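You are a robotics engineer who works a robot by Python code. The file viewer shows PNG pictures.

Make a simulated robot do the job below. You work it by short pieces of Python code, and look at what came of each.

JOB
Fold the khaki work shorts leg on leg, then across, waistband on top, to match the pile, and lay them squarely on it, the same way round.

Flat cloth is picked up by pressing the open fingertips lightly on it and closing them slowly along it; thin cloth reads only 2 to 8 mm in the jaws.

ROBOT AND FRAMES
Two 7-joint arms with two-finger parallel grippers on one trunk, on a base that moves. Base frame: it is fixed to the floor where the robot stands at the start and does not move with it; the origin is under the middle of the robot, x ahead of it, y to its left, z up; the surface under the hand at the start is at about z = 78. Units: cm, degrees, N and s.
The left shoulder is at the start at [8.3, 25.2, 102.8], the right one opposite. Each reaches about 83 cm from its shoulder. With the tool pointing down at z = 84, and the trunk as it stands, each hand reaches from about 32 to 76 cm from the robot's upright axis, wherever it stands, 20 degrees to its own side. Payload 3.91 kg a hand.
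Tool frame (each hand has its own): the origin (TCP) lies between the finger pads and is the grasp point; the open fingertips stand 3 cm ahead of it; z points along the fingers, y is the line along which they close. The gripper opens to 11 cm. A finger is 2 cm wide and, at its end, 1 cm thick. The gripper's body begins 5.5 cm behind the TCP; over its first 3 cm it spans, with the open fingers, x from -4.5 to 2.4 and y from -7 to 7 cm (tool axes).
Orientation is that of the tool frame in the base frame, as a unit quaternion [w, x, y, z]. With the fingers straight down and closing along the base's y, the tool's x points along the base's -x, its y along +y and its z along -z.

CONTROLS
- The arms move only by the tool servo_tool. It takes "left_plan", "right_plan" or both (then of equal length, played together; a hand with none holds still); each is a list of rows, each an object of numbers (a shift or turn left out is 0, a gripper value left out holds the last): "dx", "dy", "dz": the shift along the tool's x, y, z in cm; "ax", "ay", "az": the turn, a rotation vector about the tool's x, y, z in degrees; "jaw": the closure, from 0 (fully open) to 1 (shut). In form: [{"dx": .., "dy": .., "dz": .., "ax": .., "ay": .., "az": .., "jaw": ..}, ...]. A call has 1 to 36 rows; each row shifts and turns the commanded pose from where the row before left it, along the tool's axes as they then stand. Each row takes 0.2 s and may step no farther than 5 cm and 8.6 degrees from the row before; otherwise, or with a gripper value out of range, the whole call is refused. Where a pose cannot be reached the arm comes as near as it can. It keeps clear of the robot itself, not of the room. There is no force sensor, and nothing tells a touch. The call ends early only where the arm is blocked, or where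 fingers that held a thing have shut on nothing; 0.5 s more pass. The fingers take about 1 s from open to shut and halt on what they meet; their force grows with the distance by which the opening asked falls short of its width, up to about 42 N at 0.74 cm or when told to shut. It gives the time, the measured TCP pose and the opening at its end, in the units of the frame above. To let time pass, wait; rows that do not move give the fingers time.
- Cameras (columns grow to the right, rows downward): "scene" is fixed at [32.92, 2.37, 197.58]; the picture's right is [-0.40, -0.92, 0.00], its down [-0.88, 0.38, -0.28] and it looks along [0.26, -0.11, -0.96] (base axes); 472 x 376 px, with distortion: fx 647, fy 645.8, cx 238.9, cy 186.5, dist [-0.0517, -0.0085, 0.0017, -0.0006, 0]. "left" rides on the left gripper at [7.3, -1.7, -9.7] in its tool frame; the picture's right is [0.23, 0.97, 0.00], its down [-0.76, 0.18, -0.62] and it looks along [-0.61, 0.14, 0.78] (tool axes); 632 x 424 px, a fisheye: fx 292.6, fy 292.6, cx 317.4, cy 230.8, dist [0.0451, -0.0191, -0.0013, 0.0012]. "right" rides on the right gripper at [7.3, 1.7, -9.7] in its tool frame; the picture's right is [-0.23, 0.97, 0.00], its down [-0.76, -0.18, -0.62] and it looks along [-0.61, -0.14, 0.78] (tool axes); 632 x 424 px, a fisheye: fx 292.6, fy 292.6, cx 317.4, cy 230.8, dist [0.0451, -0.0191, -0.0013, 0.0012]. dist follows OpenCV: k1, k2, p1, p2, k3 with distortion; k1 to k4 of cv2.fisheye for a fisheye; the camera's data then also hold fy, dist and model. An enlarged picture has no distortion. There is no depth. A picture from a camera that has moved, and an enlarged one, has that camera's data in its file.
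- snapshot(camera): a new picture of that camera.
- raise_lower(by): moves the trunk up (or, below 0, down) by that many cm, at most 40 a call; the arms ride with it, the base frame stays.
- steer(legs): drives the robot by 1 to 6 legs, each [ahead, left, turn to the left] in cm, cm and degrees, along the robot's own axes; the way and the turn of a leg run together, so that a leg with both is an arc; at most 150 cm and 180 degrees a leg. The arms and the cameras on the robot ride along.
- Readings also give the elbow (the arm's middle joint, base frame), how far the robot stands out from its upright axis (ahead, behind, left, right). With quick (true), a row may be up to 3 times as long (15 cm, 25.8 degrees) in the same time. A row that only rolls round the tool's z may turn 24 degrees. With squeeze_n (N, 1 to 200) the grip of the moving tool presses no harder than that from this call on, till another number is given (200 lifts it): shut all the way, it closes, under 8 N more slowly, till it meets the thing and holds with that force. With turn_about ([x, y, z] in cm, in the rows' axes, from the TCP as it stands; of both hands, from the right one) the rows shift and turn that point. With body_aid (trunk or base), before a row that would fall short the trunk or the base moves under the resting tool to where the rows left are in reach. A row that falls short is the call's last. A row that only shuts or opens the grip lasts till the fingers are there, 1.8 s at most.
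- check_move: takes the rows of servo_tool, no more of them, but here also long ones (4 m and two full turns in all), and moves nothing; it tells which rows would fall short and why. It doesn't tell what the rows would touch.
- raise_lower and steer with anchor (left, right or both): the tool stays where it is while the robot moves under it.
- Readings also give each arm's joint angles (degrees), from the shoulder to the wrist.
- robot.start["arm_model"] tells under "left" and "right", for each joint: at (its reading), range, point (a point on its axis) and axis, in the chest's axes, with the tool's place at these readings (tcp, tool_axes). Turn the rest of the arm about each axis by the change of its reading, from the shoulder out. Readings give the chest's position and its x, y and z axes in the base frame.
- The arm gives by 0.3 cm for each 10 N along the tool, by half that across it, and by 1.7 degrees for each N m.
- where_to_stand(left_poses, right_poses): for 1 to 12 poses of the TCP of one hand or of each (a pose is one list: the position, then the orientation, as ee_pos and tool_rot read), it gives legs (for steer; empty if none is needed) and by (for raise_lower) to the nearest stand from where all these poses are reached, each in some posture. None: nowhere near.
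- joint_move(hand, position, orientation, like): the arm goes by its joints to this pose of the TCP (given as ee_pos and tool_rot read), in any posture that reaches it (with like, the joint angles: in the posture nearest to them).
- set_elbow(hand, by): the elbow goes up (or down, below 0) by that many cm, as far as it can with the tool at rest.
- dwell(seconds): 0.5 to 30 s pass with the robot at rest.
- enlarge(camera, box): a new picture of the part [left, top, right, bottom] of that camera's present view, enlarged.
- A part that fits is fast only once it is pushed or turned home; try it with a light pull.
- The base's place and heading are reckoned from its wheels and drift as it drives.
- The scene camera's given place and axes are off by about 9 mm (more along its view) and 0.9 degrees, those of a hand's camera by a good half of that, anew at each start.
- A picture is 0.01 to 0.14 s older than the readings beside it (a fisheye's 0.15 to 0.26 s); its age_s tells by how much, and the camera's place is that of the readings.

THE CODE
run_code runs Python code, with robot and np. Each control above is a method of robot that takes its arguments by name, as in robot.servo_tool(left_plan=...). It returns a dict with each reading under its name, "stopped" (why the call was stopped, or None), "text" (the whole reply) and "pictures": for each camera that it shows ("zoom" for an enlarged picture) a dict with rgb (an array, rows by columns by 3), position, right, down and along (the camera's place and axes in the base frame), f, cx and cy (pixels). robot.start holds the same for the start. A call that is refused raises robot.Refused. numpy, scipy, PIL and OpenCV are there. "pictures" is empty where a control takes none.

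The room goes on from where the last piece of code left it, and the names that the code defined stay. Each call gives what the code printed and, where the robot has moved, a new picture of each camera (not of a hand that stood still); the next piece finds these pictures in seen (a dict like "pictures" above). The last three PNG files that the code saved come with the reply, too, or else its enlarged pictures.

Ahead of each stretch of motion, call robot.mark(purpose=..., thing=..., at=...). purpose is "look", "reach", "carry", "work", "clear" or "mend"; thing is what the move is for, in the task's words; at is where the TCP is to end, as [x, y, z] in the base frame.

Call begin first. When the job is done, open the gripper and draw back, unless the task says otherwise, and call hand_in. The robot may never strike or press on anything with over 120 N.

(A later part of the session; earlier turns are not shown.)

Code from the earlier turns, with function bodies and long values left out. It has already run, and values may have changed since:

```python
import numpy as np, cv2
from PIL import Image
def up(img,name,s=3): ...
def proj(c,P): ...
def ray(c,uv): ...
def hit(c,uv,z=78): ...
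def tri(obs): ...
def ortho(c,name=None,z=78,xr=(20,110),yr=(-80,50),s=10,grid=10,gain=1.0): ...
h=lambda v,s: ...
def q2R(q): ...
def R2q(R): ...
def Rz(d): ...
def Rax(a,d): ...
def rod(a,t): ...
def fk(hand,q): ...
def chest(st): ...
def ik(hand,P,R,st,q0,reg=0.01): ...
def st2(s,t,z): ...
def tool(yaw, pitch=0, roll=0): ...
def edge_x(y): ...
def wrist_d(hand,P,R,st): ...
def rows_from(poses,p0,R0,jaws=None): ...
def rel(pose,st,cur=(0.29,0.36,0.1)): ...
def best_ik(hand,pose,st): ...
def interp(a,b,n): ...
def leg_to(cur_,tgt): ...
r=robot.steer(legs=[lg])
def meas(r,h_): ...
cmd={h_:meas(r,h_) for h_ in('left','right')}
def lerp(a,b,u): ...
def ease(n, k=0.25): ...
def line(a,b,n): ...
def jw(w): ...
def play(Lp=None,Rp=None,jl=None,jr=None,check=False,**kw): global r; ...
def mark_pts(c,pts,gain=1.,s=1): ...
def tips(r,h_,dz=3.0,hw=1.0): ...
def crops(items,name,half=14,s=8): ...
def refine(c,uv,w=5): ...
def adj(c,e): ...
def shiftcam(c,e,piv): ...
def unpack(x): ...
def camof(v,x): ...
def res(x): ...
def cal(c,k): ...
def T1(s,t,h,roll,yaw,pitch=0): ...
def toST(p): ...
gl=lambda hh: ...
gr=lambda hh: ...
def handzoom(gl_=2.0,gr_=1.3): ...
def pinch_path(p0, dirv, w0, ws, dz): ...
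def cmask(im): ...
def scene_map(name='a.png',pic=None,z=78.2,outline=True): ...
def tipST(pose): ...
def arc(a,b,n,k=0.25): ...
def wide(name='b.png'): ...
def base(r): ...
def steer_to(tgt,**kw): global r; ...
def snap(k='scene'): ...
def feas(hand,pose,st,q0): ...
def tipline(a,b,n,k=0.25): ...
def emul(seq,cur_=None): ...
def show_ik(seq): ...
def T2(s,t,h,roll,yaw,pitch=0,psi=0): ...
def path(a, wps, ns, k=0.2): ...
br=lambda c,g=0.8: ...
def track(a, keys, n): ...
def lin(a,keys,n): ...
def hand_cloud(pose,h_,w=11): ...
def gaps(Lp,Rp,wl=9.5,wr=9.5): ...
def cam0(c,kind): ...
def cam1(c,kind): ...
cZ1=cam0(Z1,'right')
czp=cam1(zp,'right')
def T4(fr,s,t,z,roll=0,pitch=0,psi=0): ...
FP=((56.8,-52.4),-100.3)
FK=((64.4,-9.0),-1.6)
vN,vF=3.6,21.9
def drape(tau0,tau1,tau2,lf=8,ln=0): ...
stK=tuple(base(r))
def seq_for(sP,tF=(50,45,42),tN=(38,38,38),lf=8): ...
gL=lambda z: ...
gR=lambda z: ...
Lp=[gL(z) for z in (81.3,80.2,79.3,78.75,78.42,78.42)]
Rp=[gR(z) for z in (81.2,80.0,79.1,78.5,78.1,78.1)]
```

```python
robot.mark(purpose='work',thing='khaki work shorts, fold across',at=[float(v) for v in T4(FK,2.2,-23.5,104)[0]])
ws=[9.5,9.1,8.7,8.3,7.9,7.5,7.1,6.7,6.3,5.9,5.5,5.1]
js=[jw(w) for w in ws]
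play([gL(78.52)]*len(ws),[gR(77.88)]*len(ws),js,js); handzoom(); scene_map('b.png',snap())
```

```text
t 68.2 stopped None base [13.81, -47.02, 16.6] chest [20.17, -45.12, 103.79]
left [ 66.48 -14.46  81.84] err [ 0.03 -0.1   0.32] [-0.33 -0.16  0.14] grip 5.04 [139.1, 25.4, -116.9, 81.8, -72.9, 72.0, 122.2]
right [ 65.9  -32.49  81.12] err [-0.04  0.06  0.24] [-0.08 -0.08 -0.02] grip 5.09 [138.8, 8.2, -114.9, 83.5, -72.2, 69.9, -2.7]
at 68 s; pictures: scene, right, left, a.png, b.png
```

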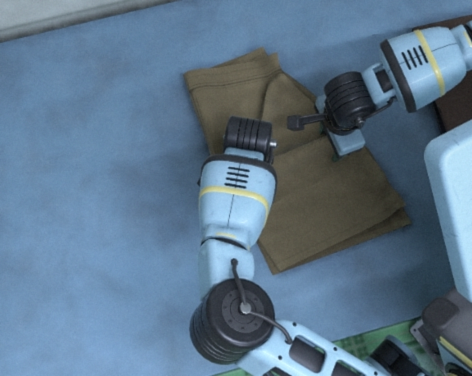

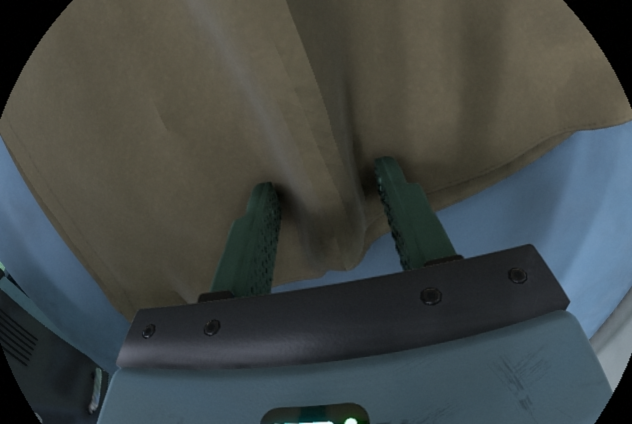

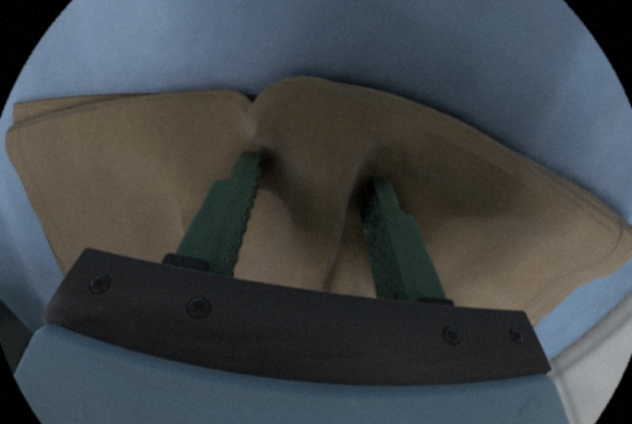

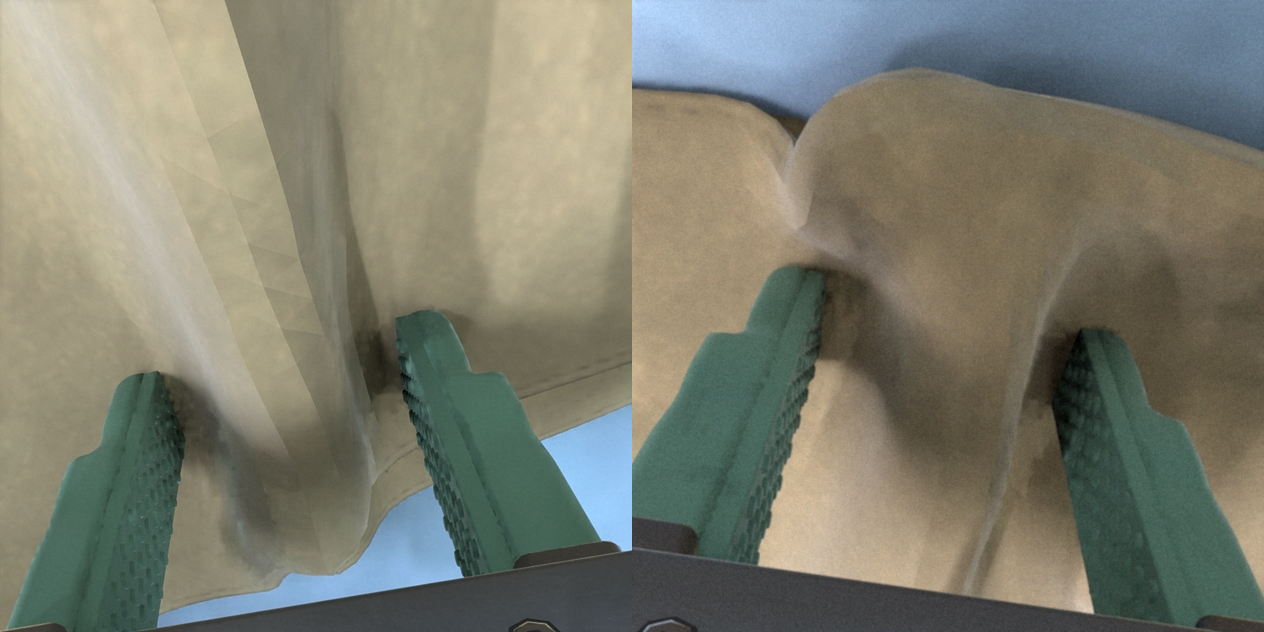

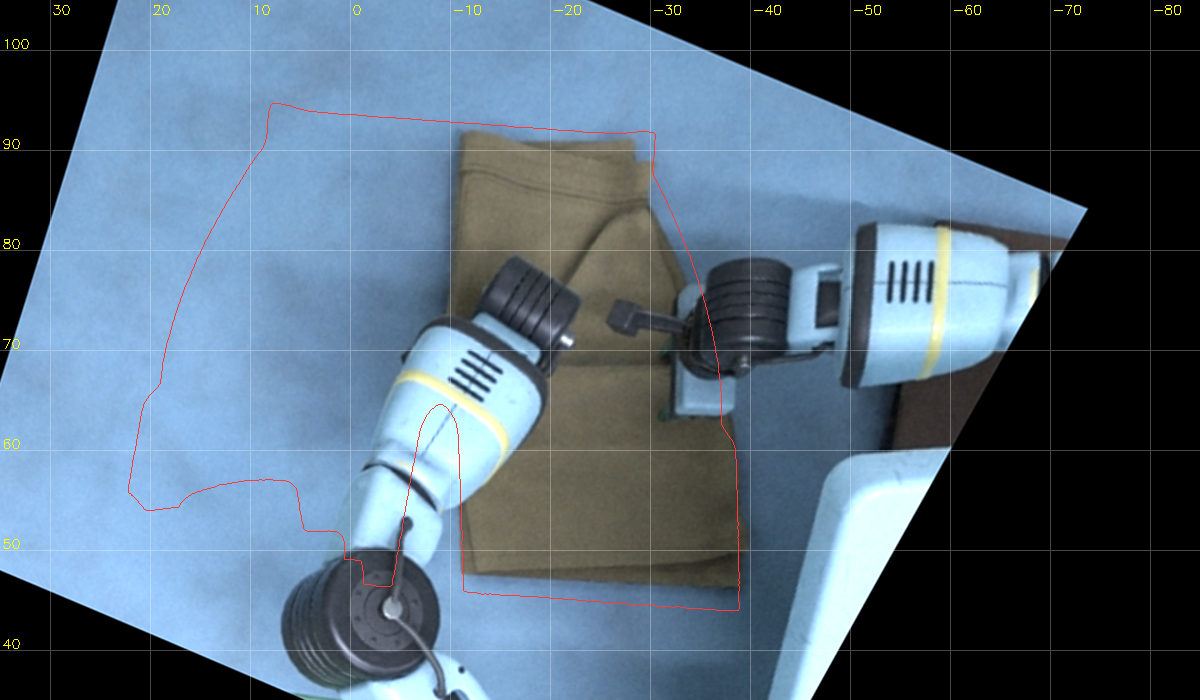

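```python
ws=[4.7,4.3,3.9,3.5,3.1,2.7,2.3,1.9,1.5,1.1]
js=[jw(w) for w in ws]+[0.95,1.0,1.0]
play([gL(78.52)]*len(js),[gR(77.88)]*len(js),js,js); handzoom(); scene_map('b.png',snap())
```

```text
t 73.1 stopped None base [13.81, -47.02, 16.6] chest [20.12, -45.12, 103.79]
left [ 66.45 -14.49  81.97] err [-0.   -0.13  0.45] [-0.08 -0.08 -0.18] grip 0.88 [139.1, 25.3, -116.9, 81.7, -73.0, 72.4, 122.0]
right [ 65.94 -32.46  81.26] err [-0.    0.09  0.38] [ 0.08 -0.24  0.14] grip 0.85 [138.9, 8.2, -114.8, 83.5, -72.3, 69.9, -2.7]
at 73 s; pictures: scene, right, left, a.png, b.png
```

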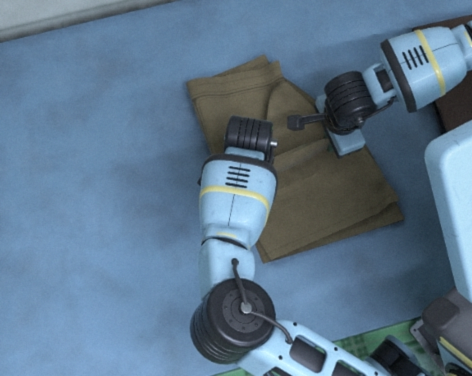

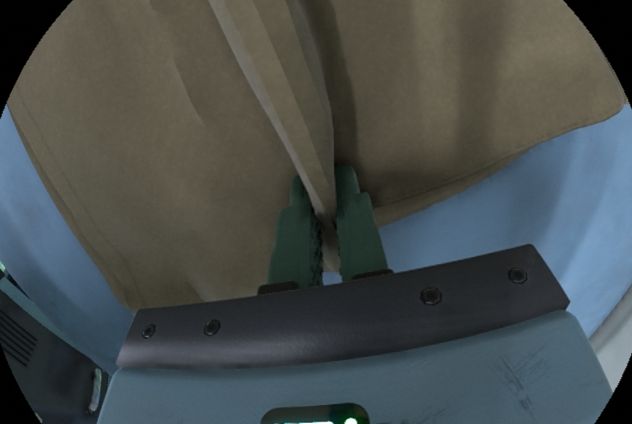

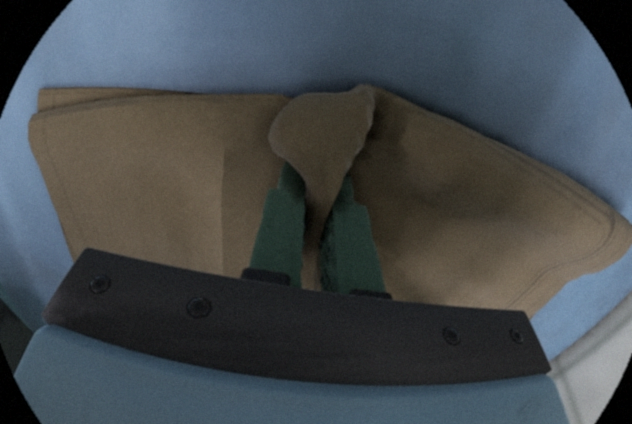

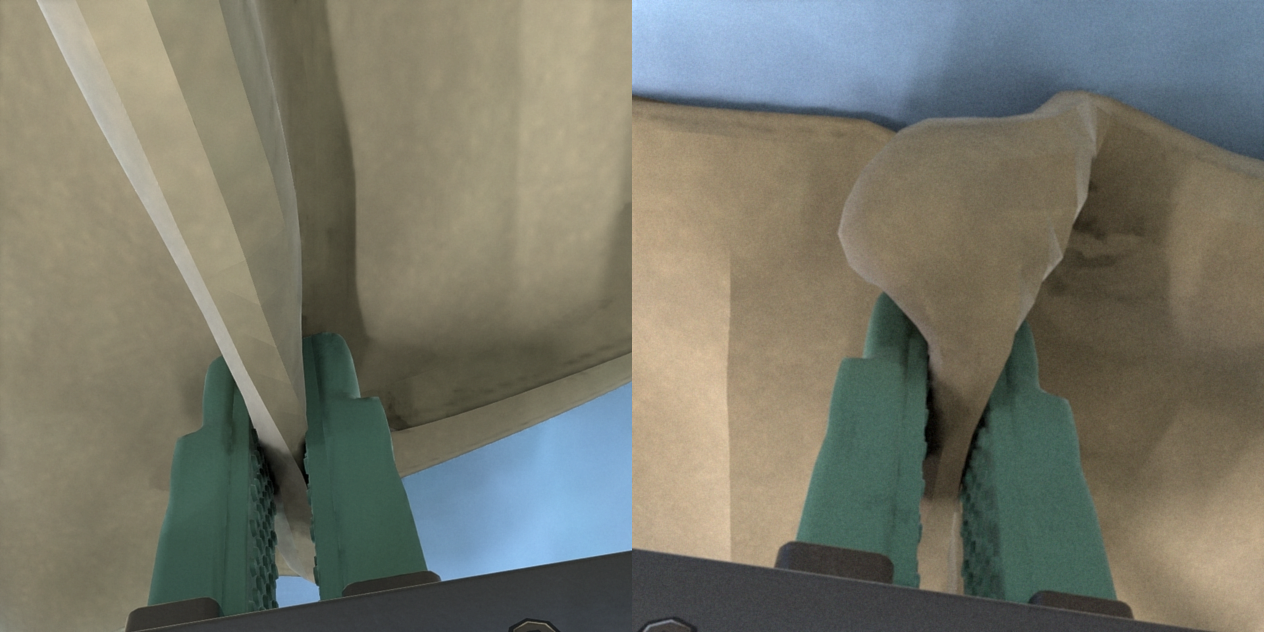

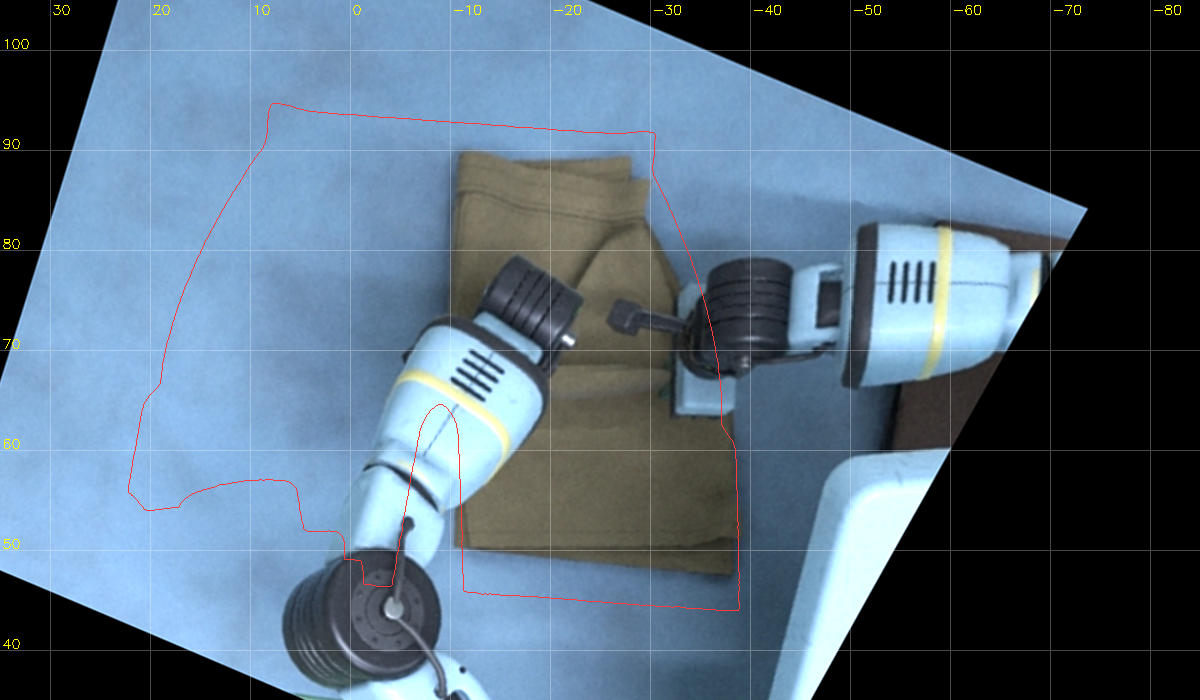

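```python
Lp=path(gL(78.9),[T4(FK,2.2,-5.3,88,0,4),T4(FK,2.2,-5.3,106,0,32)],[5,9])
Rp=path(gR(78.2),[T4(FK,2.2,-23.5,87.4,0,4),T4(FK,2.2,-23.5,105.4,0,32)],[5,9])
t=play(Lp,Rp,check=True)
if 'every row' in t:
    play(Lp,Rp); scene_map('a.png',snap()); WR16,WL16=wide()
```

```text
left_plan 14 max step 2.23 3.51
right_plan 14 max step 2.23 3.51
every row is in reach
t 76.3 stopped None base [13.81, -47.02, 16.6] chest [20.24, -45.06, 103.78]
left [ 64.84 -14.34 108.51] err [-0.02 -0.03 -0.03] [-0.1   0.08 -0.11] grip 0.83 [153.6, 40.2, -91.0, 98.7, -86.1, 80.0, 132.2]
right [ 64.31 -32.42 107.93] err [-0.04  0.09 -0.01] [ 0.27 -0.03  0.08] grip 0.76 [160.3, 8.9, -95.1, 90.9, -86.3, 94.9, 7.4]
at 77 s; pictures: scene, right, left, a.png, b.png
```

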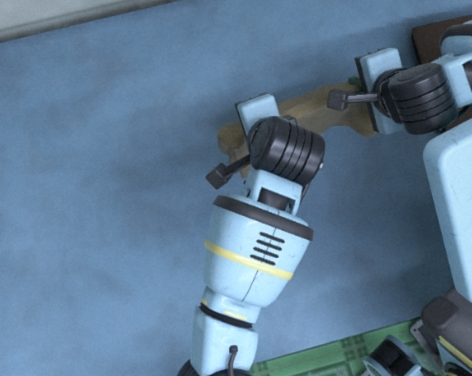

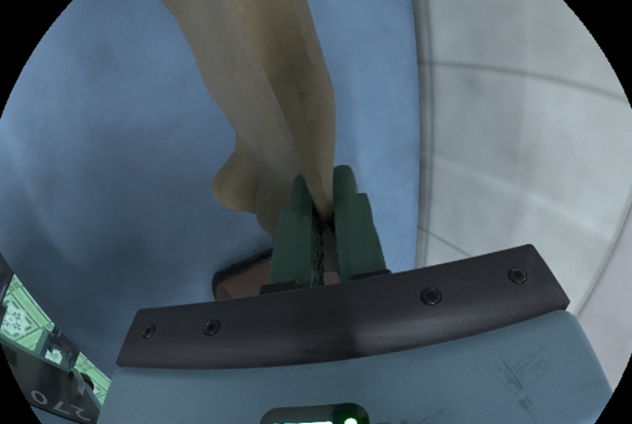

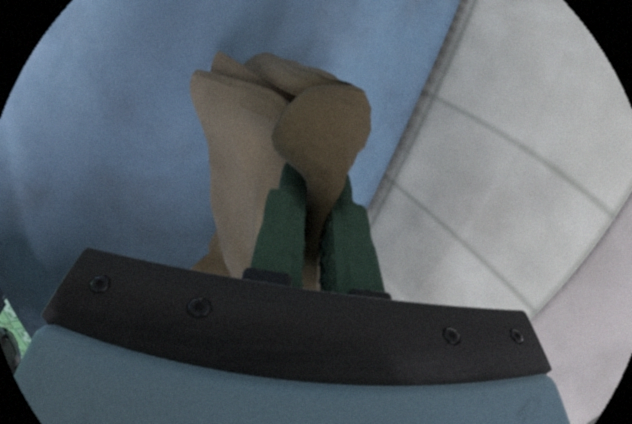

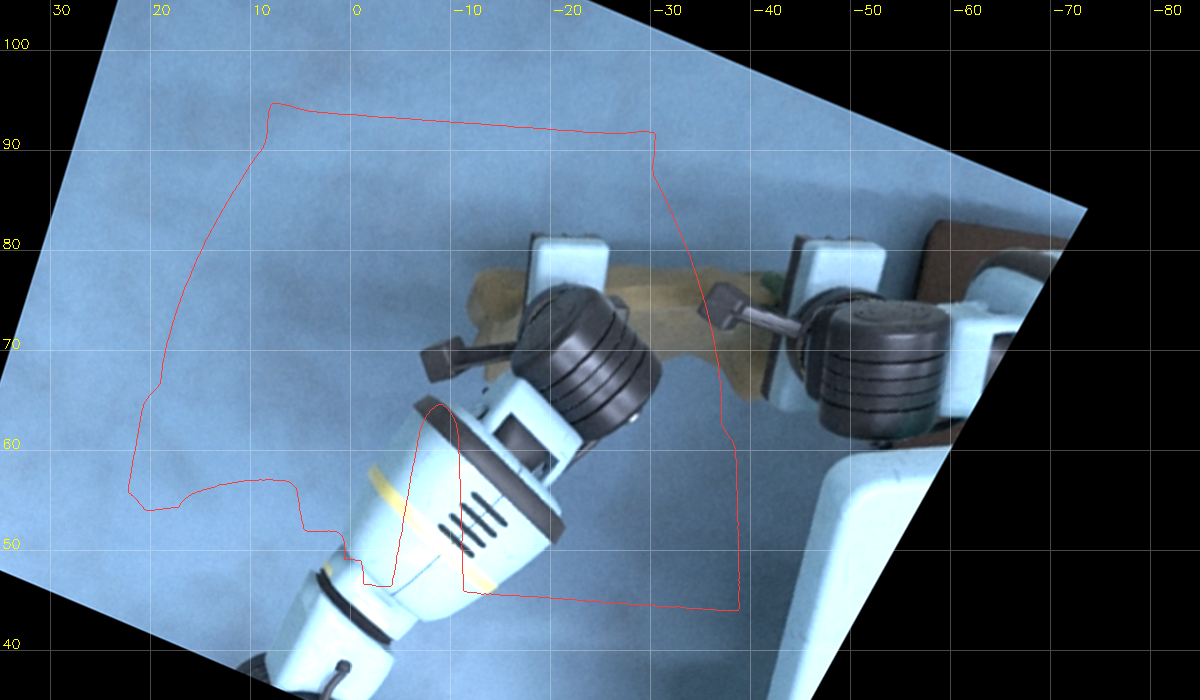

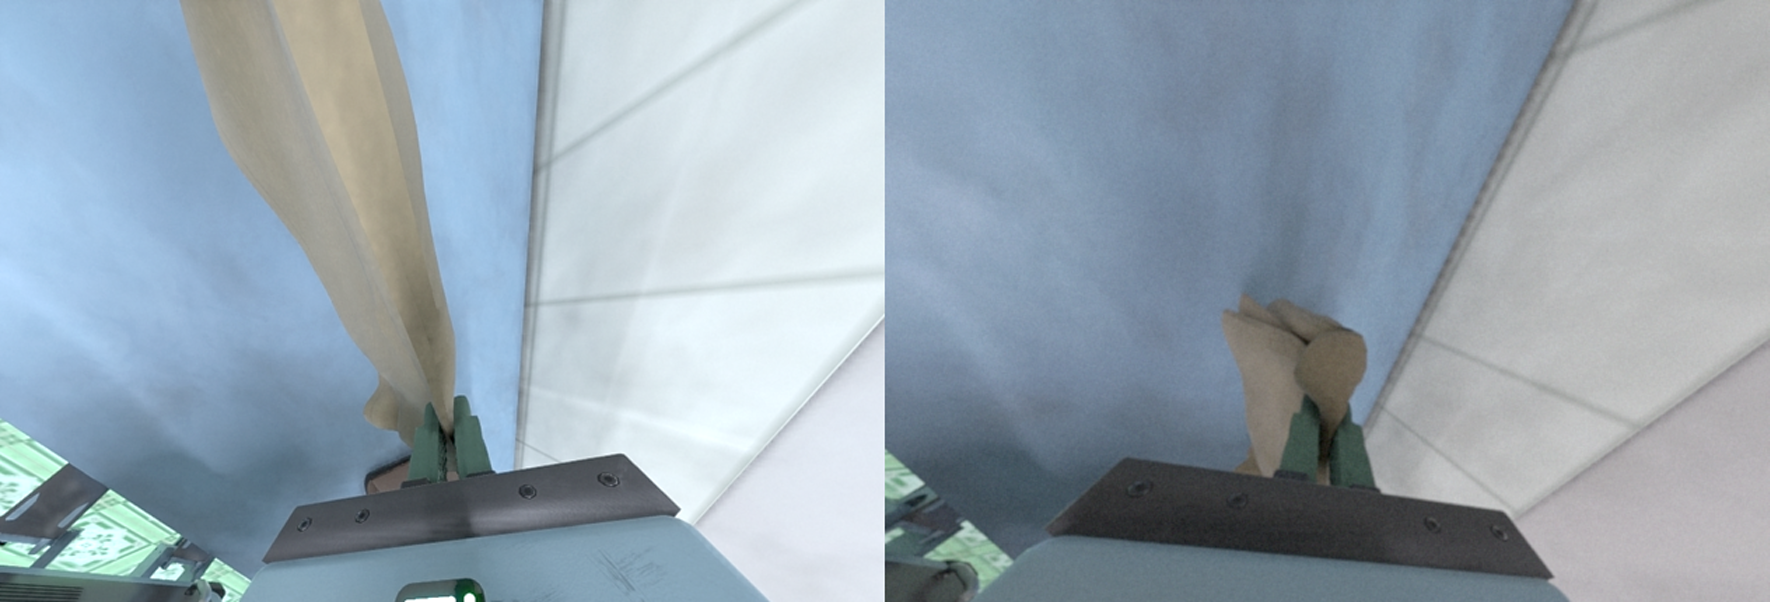

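```python
FP=((56.8,-52.4),-99.6); vF=22.6; vN=vF-18.1; ZP=80.4
sP=(16.3,-33,-27); ud=Rz(FP[1])[:2,0]; sA=(sP[0]+7.5*ud[0],sP[1]+7.5*ud[1],sP[2])
def PP(u,H,tF,tN,lf): return (T4(FP,u,vF,ZP+H+0.6,lf,tF),T4(FP,u,vN,ZP+H,0,tN))
seq=[(*PP(32,24,52,38,13),sA,8),(*PP(25.8,14.7,48,38,8),sA,3),(*PP(18.3,14.7,48,38,8),sP,1),(*PP(3.6,2,42,38,0),sP,6),(*PP(-1,8.5,27,18,0),sP,2)]
t=emul(seq);print(sA,t); show_ik(seq)
```

```text
(np.float64(15.049234399629235), np.float64(-40.39497027802879), -27) every row is in reach
L [136 -11 -77  28 -78  55  60] 0.0 0.0 el [ 57. -44. 110.] wr [ 72. -70. 118.] | R [ 161   18 -110   84  -84  112   37] 0.0 0.0 el [ 31. -86. 121.] wr [ 58. -71. 122.] d 18.1
L [128   5 -81  52 -79  53  64] 0.0 0.0 el [ 63. -37. 105.] wr [ 74. -65. 110.] | R [ 153   12 -111   90  -84  107   51] 0.0 0.0 el [ 35. -84. 118.] wr [ 59. -65. 112.] d 18.1
L [128   5 -81  52 -79  53  64] 0.0 0.0 el [ 64. -29. 105.] wr [ 76. -58. 110.] | R [ 153   12 -111   90  -84  107   51] 0.0 0.0 el [ 36. -76. 118.] wr [ 60. -58. 112.] d 18.1
L [116  27 -82  71 -75  56  54] 0.0 0.0 el [ 68. -17.  99.] wr [ 81. -45.  99.] | R [ 139  -11 -113   78  -85  103   66] 0.0 0.0 el [ 44. -65. 110.] wr [ 63. -43. 100.] d 18.1
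L [128  27 -86  70 -75  74  60] 0.0 0.0 el [ 68. -18. 105.] wr [ 81. -45. 109.] | R [ 143   -5 -100   79  -78   99   64] 0.0 0.0 el [ 42. -69. 113.] wr [ 63. -45. 110.] d 18.1
at 79 s; pictures: scene
```

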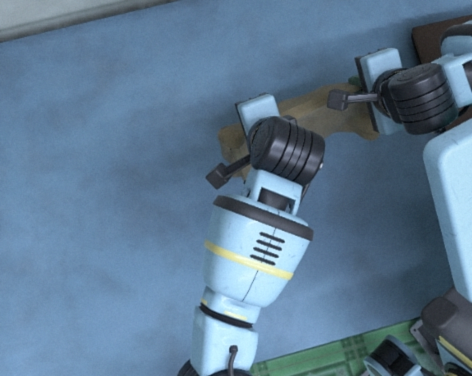

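```python
robot.mark(purpose='carry',thing='folded khaki work shorts, onto the pile',at=[float(v) for v in PP(3.6,2,42,38,0)[1][0]])
steer_to(tuple(float(v) for v in sA))
def tipF(pose,fr=None):
    fr=fr or FP; p=pose[0]+3*pose[1][:,2]; return np.r_[(Rz(-fr[1])@(p-np.array([fr[0][0],fr[0][1],0])))[:2],p[2]]
print(tipF(cmd['left']).round(1),tipF(cmd['right']).round(1))
scene_map('a.png',snap(),z=80.4); WR17,WL17=wide()
```

```text
leg [  0.6   6.9 -43.6] t 81.5 stopped None base [14.84, -40.56, -26.3]
left [ 74.68 -51.15 108.53] tip [ 12.6 -42.9  28.3] grip 0.83 [153.6, 40.2, -91.0, 98.7, -86.1, 80.0, 132.5]
right [ 62.   -64.03 107.81] tip [  0.3 -56.1  27.6] grip 0.74 [160.3, 8.9, -95.3, 91.0, -86.3, 94.8, 7.2]
[ -3.3  18.7 106. ] [ 11.5   8.4 105.3]
at 82 s; pictures: scene, right, left, a.png, b.png
```

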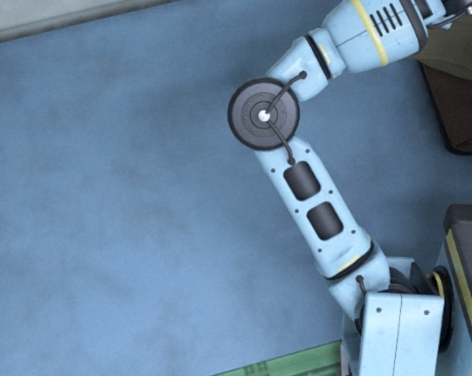

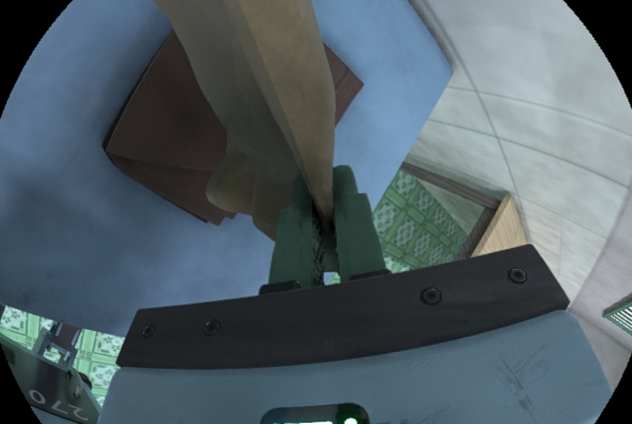

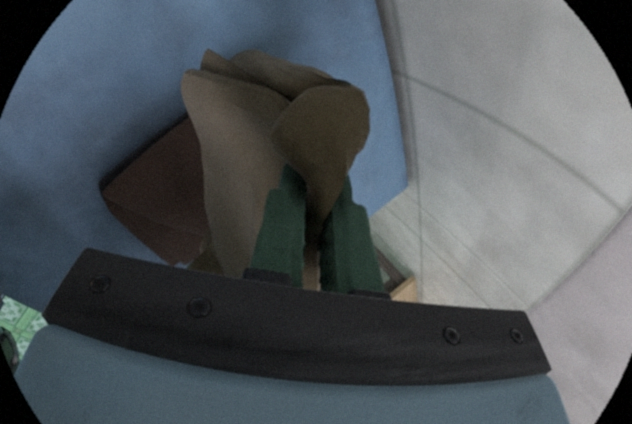

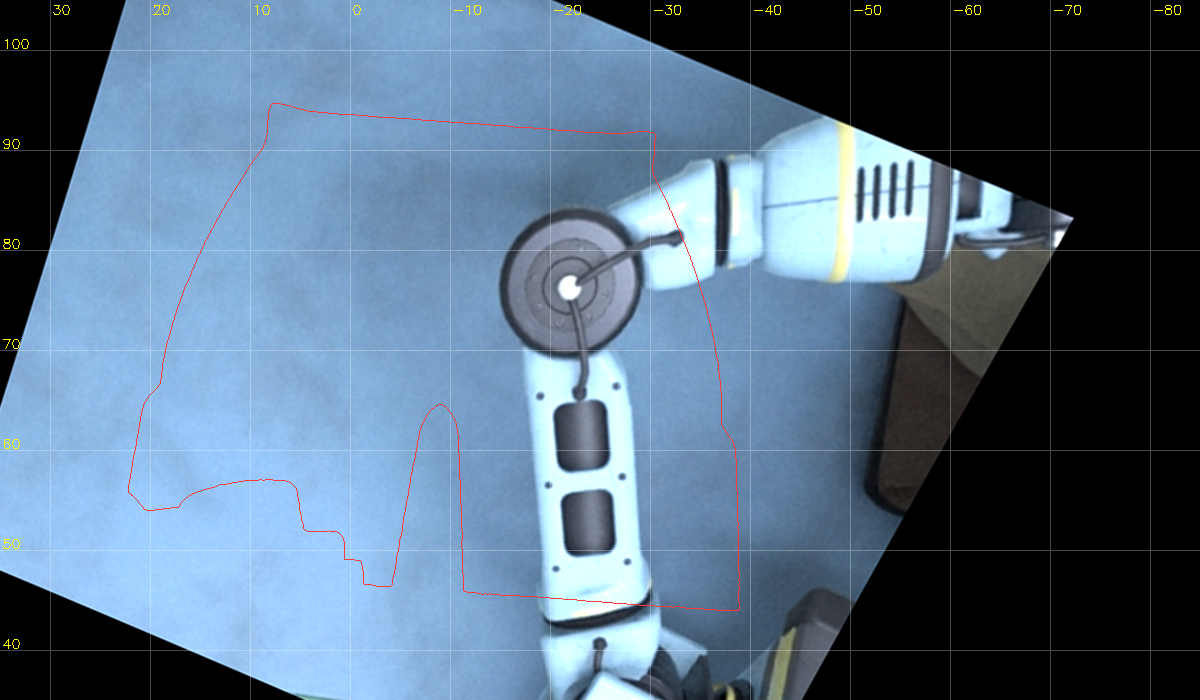

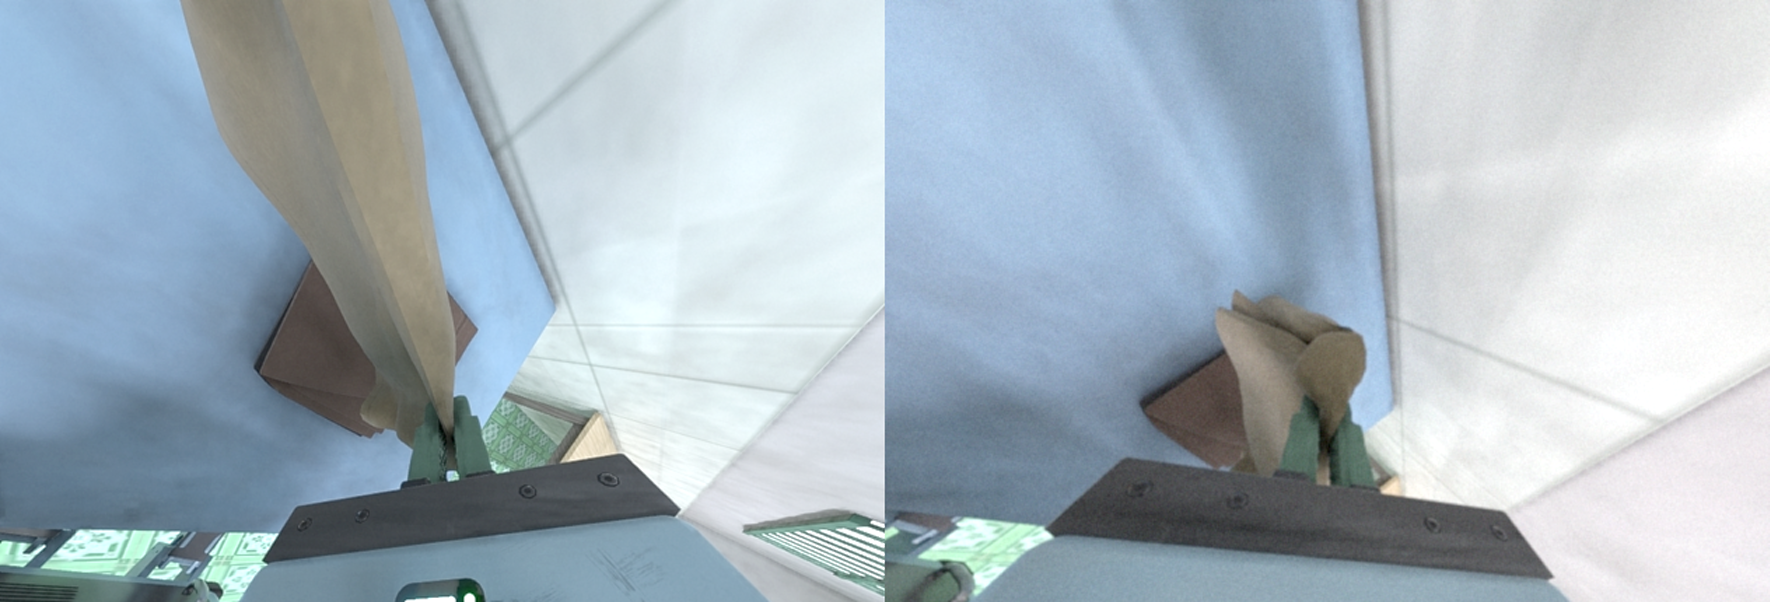

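```python
P17=dict(seen)
def orthoF(c,fr,z,ur=(-8,36),vr=(-10,34),s=16,gain=1.8):
    us=ur[0]+np.arange(int((ur[1]-ur[0])*s))/s; vs=vr[1]-np.arange(int((vr[1]-vr[0])*s))/s
    Vv,U=np.meshgrid(vs,us,indexing='ij'); Rf=Rz(fr[1])
    P=np.array([fr[0][0],fr[0][1],z])+U[...,None]*Rf[:,0]+Vv[...,None]*Rf[:,1]
    uv=proj(c,P).astype(np.float32); im=cv2.remap(np.asarray(c['rgb']).astype(np.uint8),uv[...,0],uv[...,1],cv2.INTER_CUBIC)
    im=np.clip(im.astype(float)*gain,0,255).astype(np.uint8); ov=im.copy()
    for u in range(int(np.ceil(ur[0]/5)*5),ur[1]+1,5): cv2.line(ov,(int((u-ur[0])*s),0),(int((u-ur[0])*s),im.shape[0]),(255,255,255),1)
    for v in range(int(np.ceil(vr[0]/5)*5),vr[1]+1,5): cv2.line(ov,(0,int((vr[1]-v)*s)),(im.shape[1],int((vr[1]-v)*s)),(255,255,255),1)
    im=cv2.addWeighted(im,.75,ov,.25,0)
    for u in range(int(np.ceil(ur[0]/5)*5),ur[1]+1,5): cv2.putText(im,str(u),(int((u-ur[0])*s)+2,14),0,.45,(255,255,0),1)
    for v in range(int(np.ceil(vr[0]/5)*5),vr[1]+1,5): cv2.putText(im,str(v),(2,int((vr[1]-v)*s)-2),0,.45,(255,255,0),1)
    return im
za=cal(robot.enlarge(camera='right',box=[90,10,380,260])['pictures']['zoom'],'right')
zb=cal(robot.enlarge(camera='left',box=[80,80,260,290])['pictures']['zoom'],'left')
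Image.fromarray(np.hstack([orthoF(za,FP,80.1,gain=2.2),orthoF(zb,FP,80.4,gain=2.8)])).save('a.png')
Image.fromarray(np.hstack([orthoF(czp,FP,80.2,gain=1.3),orthoF(cZ1,FP,79.7,gain=1.5)])).save('b.png')
Image.fromarray(np.hstack([br(za,.6),br(zb,.6)])).save('c.png')
```

```text
at 83 s; pictures: a.png, b.png, c.png
```

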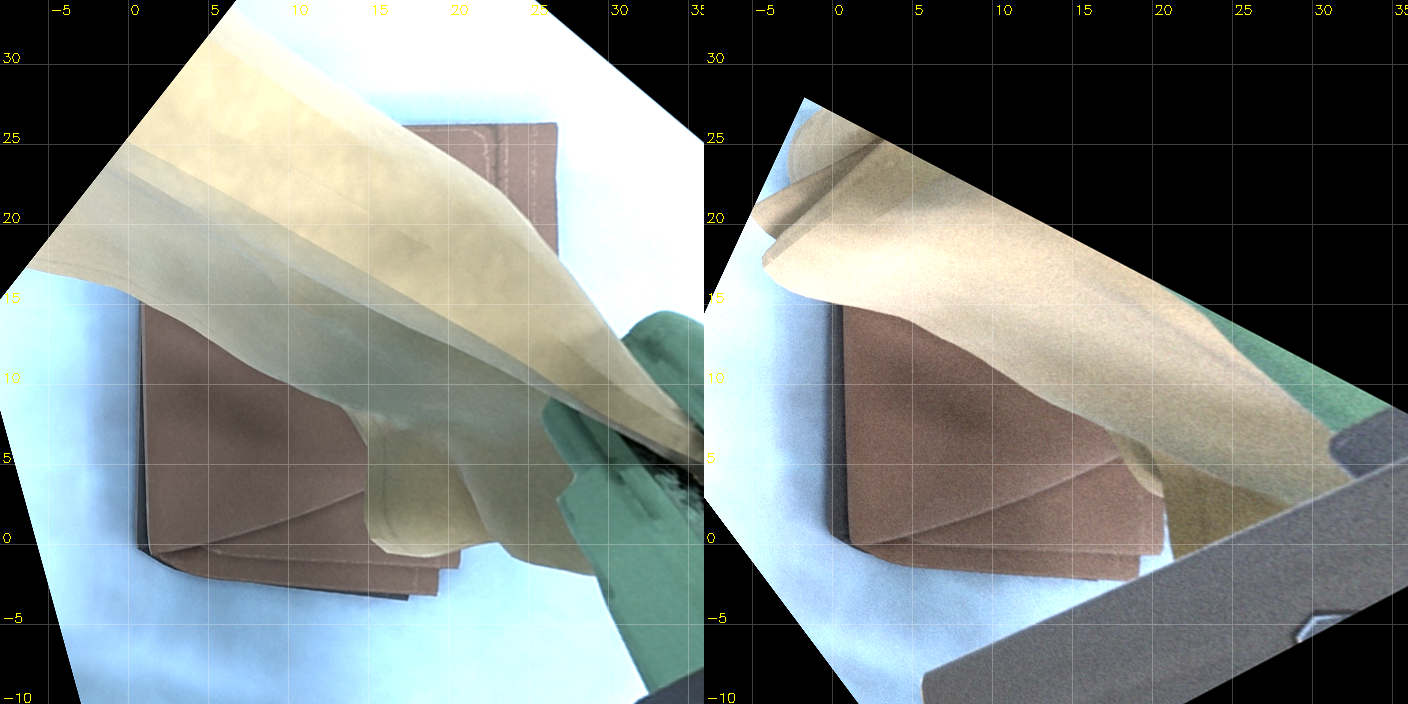

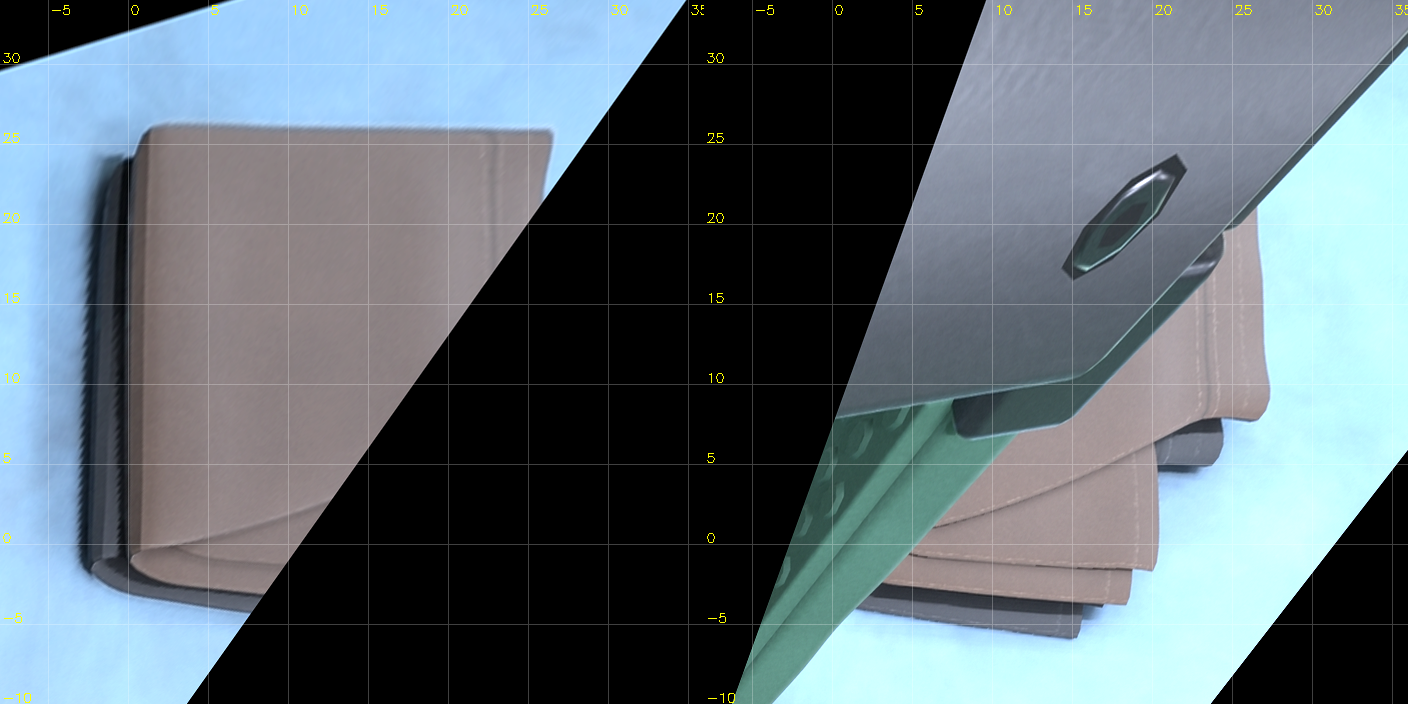

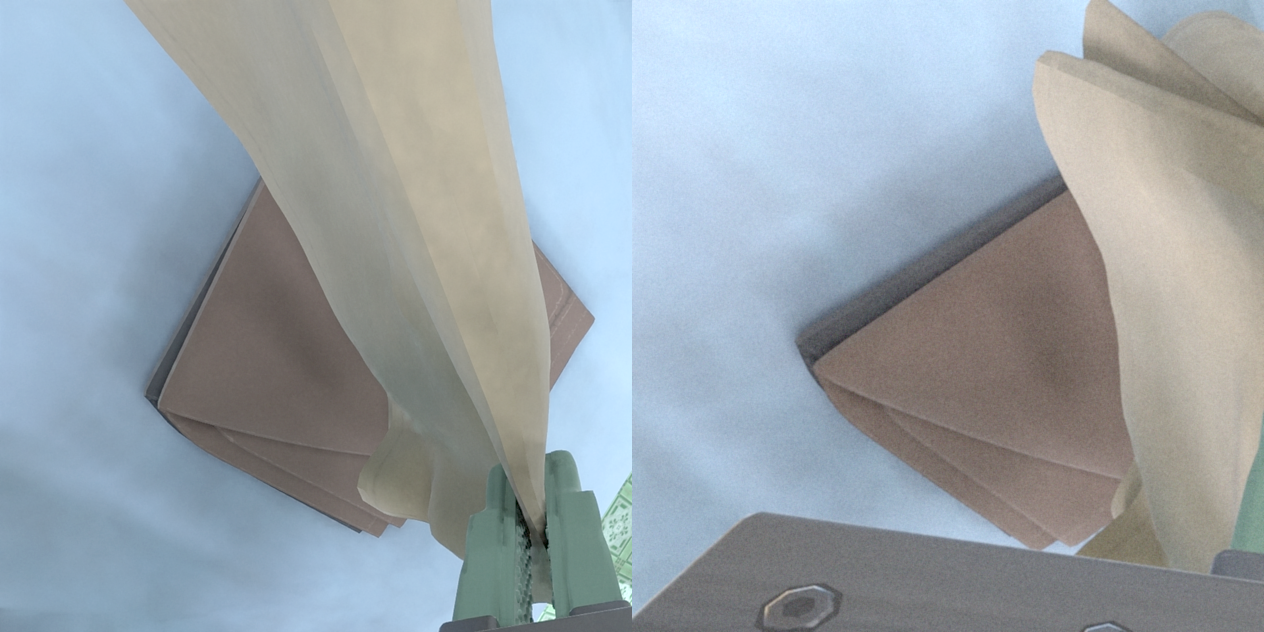

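```python
FP=(tuple(np.array([56.8,-52.4])+0.8*Rz(-99.6)[:2,0]),-99.0); vF=22.35; vN=vF-18.15; ZP=80.3
def tip(p): return p[0]+3*p[1][:,2]
def pairpath(a,b,n,k=0.3):
    (la,ra),(lb,rb)=a,b; ca=(tip(la)+tip(ra))/2; cb=(tip(lb)+tip(rb))/2; da=tip(la)-tip(ra); db=tip(lb)-tip(rb)
    aa,ab=np.arctan2(da[1],da[0]),np.arctan2(db[1],db[0]); Lp=[];Rp=[]
    for u in ease(n,k):
        an=aa+(ab-aa)*u; ln=np.hypot(*da[:2])*(1-u)+np.hypot(*db[:2])*u; d=np.array([ln*np.cos(an),ln*np.sin(an),da[2]*(1-u)+db[2]*u]); c=ca+(cb-ca)*u
        Rl=lerp(la,lb,u)[1];Rr=lerp(ra,rb,u)[1]; Lp.append((c+d/2-3*Rl[:,2],Rl));Rp.append((c-d/2-3*Rr[:,2],Rr))
    return Lp,Rp
d0=tip(cmd['left'])-tip(cmd['right']);print(d0,np.linalg.norm(d0))
start=PP(31.3,24.3,50,37,13)
Lp,Rp=pairpath((cmd['left'],cmd['right']),start,18)
print(gaps(Lp,Rp,1,1)); t=play(Lp,Rp,check=True)
if 'every row' in t:
    play(Lp,Rp); WR18,WL18=wide()
```

```text
[12.67152902 12.87029664  0.72044851] 18.07570826926212
[4.0, 3.9, 3.8, 3.7, 3.6, 3.4, 3.2, 3.0, 2.7, 2.5, 2.3, 2.1, 1.8, 1.6, 1.5, 1.4, 1.4, 1.3]
left_plan 18 max step 2.36 3.35
right_plan 18 max step 1.41 3.68
left hand would fall short: row 17, 18 (row 17: the arm would meet the robot's body; short by 0.5 cm and 1.0 degrees; the last pose is in reach with the trunk moved by 10.0 cm; with body_aid the robot looks for a place from which the rows are in reach)
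at 83 s; pictures: scene
```

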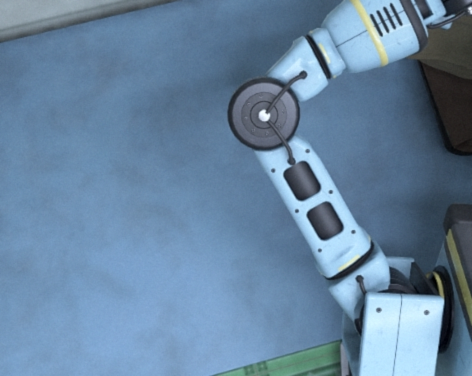

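```python
def PP(u,H,tF,tN,lf,ln=0): return (T4(FP,u,vF,ZP+H+0.65,lf,tF),T4(FP,u,vN,ZP+H,ln,tN))
for args in [(31,24,50,37,13,8),(31,24,55,37,8,3),(31,23.5,56,40,10,6),(30,23.5,52,37,10,5),(30,23.5,55,37,6,0)]:
    Lp,Rp=pairpath((cmd['left'],cmd['right']),PP(*args),18)
    print(args,min(gaps(Lp,Rp,1,1))); t=play(Lp,Rp,check=True)
```

```text
(31, 24, 50, 37, 13, 8) 2.9
left_plan 18 max step 2.34 3.35
right_plan 18 max step 1.41 3.4
left hand would fall short: row 18 (row 18: the arm would meet the robot's body; short by 0.7 cm and 1.0 degrees; the last pose is in reach with the trunk moved by 10.0 cm; with body_aid the robot looks for a place from which the rows are in reach)
(31, 24, 55, 37, 8, 3) 3.0
left_plan 18 max step 2.34 3.62
right_plan 18 max step 1.39 3.57
left hand would fall short: row 18 (row 18: the arm would meet the robot's body; short by 0.4 cm and 1.0 degrees; the last pose is in reach with the trunk moved by 5.0 cm; with body_aid the robot looks for a place from which the rows are in reach)
(31, 23.5, 56, 40, 10, 6) 3.2
left_plan 18 max step 2.34 3.57
right_plan 18 max step 1.4 3.48
every row is in reach
(30, 23.5, 52, 37, 10, 5) 3.0
left_plan 18 max step 2.27 3.49
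right_plan 18 max step 1.34 3.5
every row is in reach
(30, 23.5, 55, 37, 6, 0) 2.7
left_plan 18 max step 2.28 3.7
right_plan 18 max step 1.33 3.68
every row is in reach
at 83 s; pictures: scene
```

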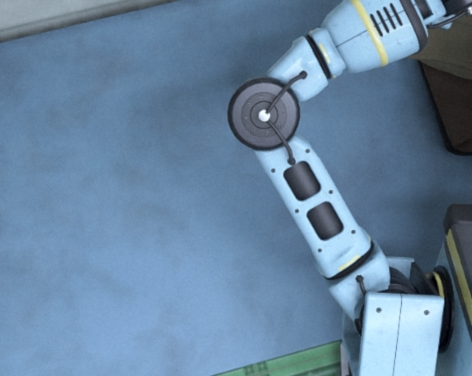

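```python
Lp,Rp=pairpath((cmd['left'],cmd['right']),PP(30.2,23.6,52,37,10,5),18)
us=ease(18,0.3); bump=np.interp(us,[0,0.8,1],[0,1.1,0])
Lp=[(p[0]+[0,0,b_],p[1]) for p,b_ in zip(Lp,bump)];Rp=[(p[0]+[0,0,b_],p[1]) for p,b_ in zip(Rp,bump)]
t=play(Lp,Rp,check=True)
if 'every row' in t:
    play(Lp,Rp); WR18,WL18=wide()
```

```text
left_plan 18 max step 2.3 3.49
right_plan 18 max step 1.35 3.5
every row is in reach
t 86.9 stopped None base [14.84, -40.55, -26.3] chest [21.06, -43.32, 103.81]
left [ 73.69 -84.13 106.35] err [-0.18  0.   -0.02] [-0.07  0.4  -0.18] grip 0.81 [135.5, -10.7, -74.3, 28.2, -76.6, 57.0, 58.1]
right [ 56.07 -81.91 106.3 ] err [-0.04 -0.05  0.01] [ 0.26 -0.06  0.09] grip 0.74 [161.7, 22.5, -108.0, 92.3, -86.2, 109.3, 40.0]
at 87 s; pictures: scene, right, left, b.png
```

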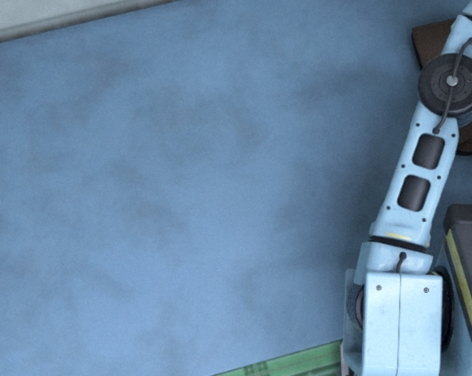

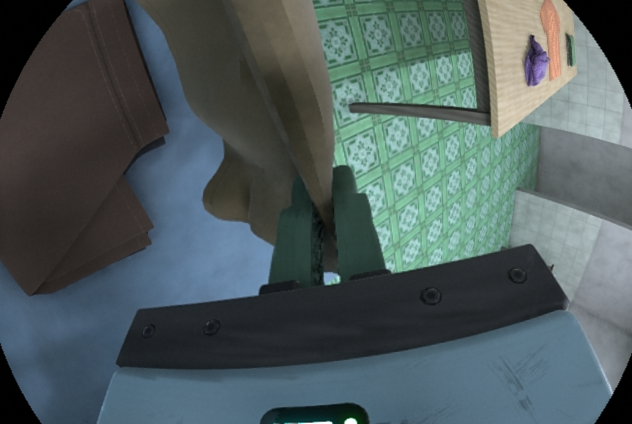

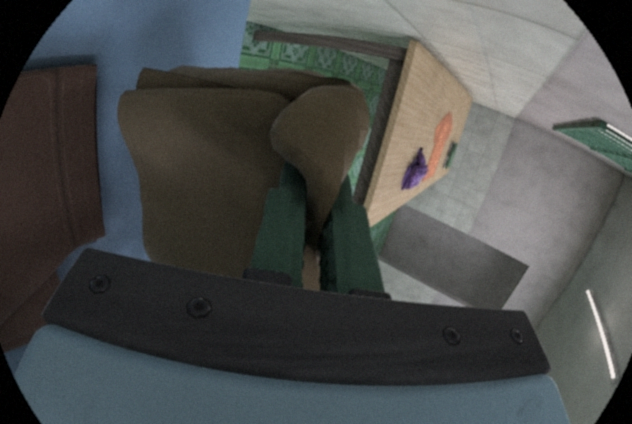

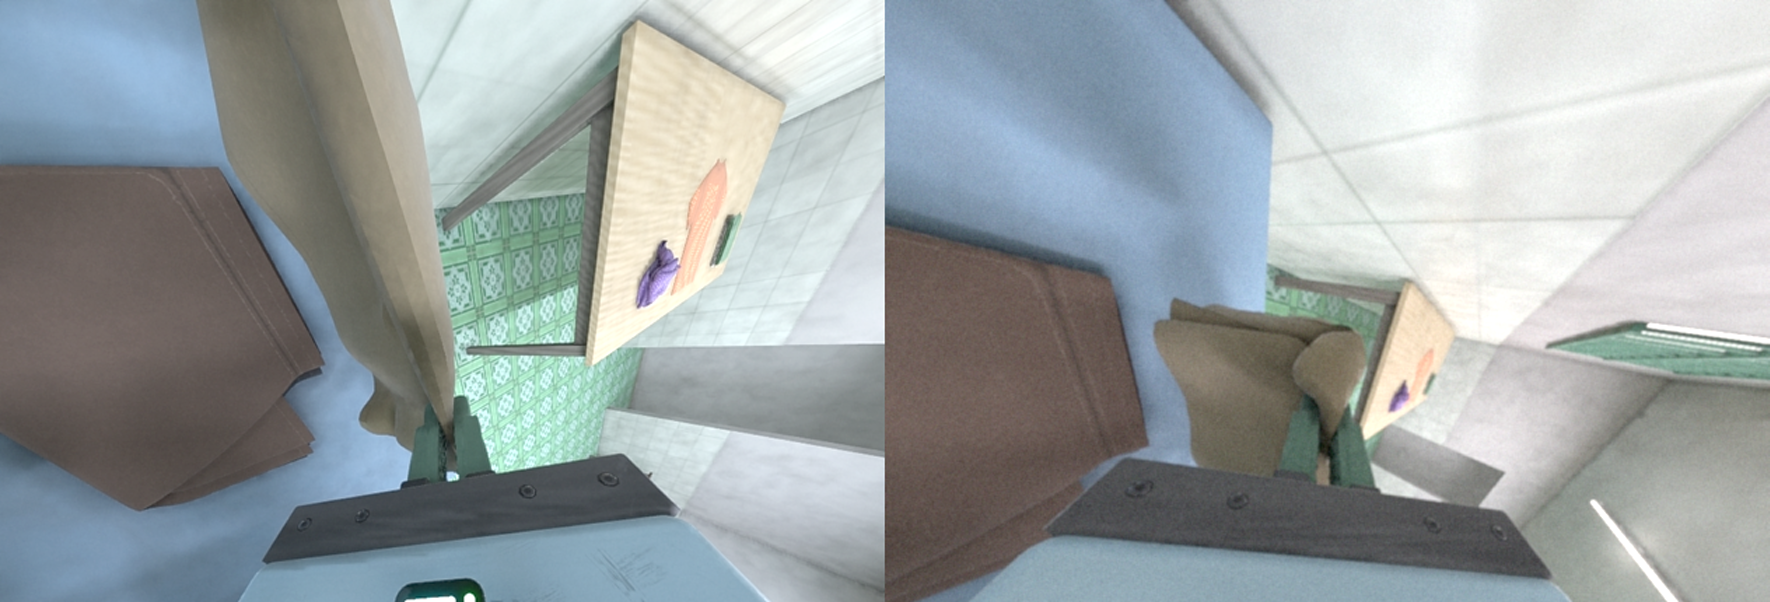

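```python
P18=dict(seen); cr=cal(P18['right'],'right'); cl=cal(P18['left'],'left'); cwr=cal(WR18,'right')
def toF(p): p=np.asarray(p); return np.r_[(Rz(-FP[1])@(p-np.array([FP[0][0],FP[0][1],0])))[:2],p[2]].round(2)
p,e=tri([(cr,(168,132)),(cl,(104,235))]);print('waist outer',toF(p),e)
p,e=tri([(cwr,(218/1.4,168/1.4)),(cl,(96,64)),(za,(595,318))]);print('waist centre',toF(p),e)
p,e=tri([(cr,(30,295)),(za,(160,405))]);print('fold near',toF(p),e)
p,e=tri([(cr,(151,243)),(za,(377,536))]);print('hem',toF(p),e)
Image.fromarray(np.hstack([orthoF(cwr,FP,80.1,gain=1.8),orthoF(cal(WL18,'left'),FP,80.4,gain=2.4)])).save('a.png')
print(toF(cr['position']),toF(cl['position']))
for z_ in (86,87,88,89): print(z_,'inner hem',toF(hit(cl,(122,97),z_)[0]),toF(hit(cl,(142,70),z_)[0]),'outer hem bulge',toF(hit(cr,(204,200),z_)[0]))
```

```text
waist outer [26.76  7.6  80.03] [np.float64(0.24232663713047894), np.float64(0.24232663713047628)]
waist centre [26.74 26.36 79.29] [np.float64(0.3560053584532475), np.float64(0.22455004097427886), np.float64(0.17442051488689392)]
fold near [ 0.68 -0.74 79.43] [np.float64(0.19186037093533986), np.float64(0.19186037093533845)]
hem [18.73 -3.72 79.17] [np.float64(0.10874927424625556), np.float64(0.10874927424625094)]
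[ 23.25  10.36 115.32] [ 19.11  26.69 111.59]
86 inner hem [27.82 23.73 86.  ] [29.46 26.   86.  ] outer hem bulge [26.55  0.16 86.  ]
87 inner hem [27.48 23.85 87.  ] [29.05 26.03 87.  ] outer hem bulge [26.44  0.51 87.  ]
88 inner hem [27.14 23.96 88.  ] [28.65 26.06 88.  ] outer hem bulge [26.33  0.86 88.  ]
89 inner hem [26.8  24.08 89.  ] [28.25 26.08 89.  ] outer hem bulge [26.21  1.21 89.  ]
at 87 s; pictures: a.png
```

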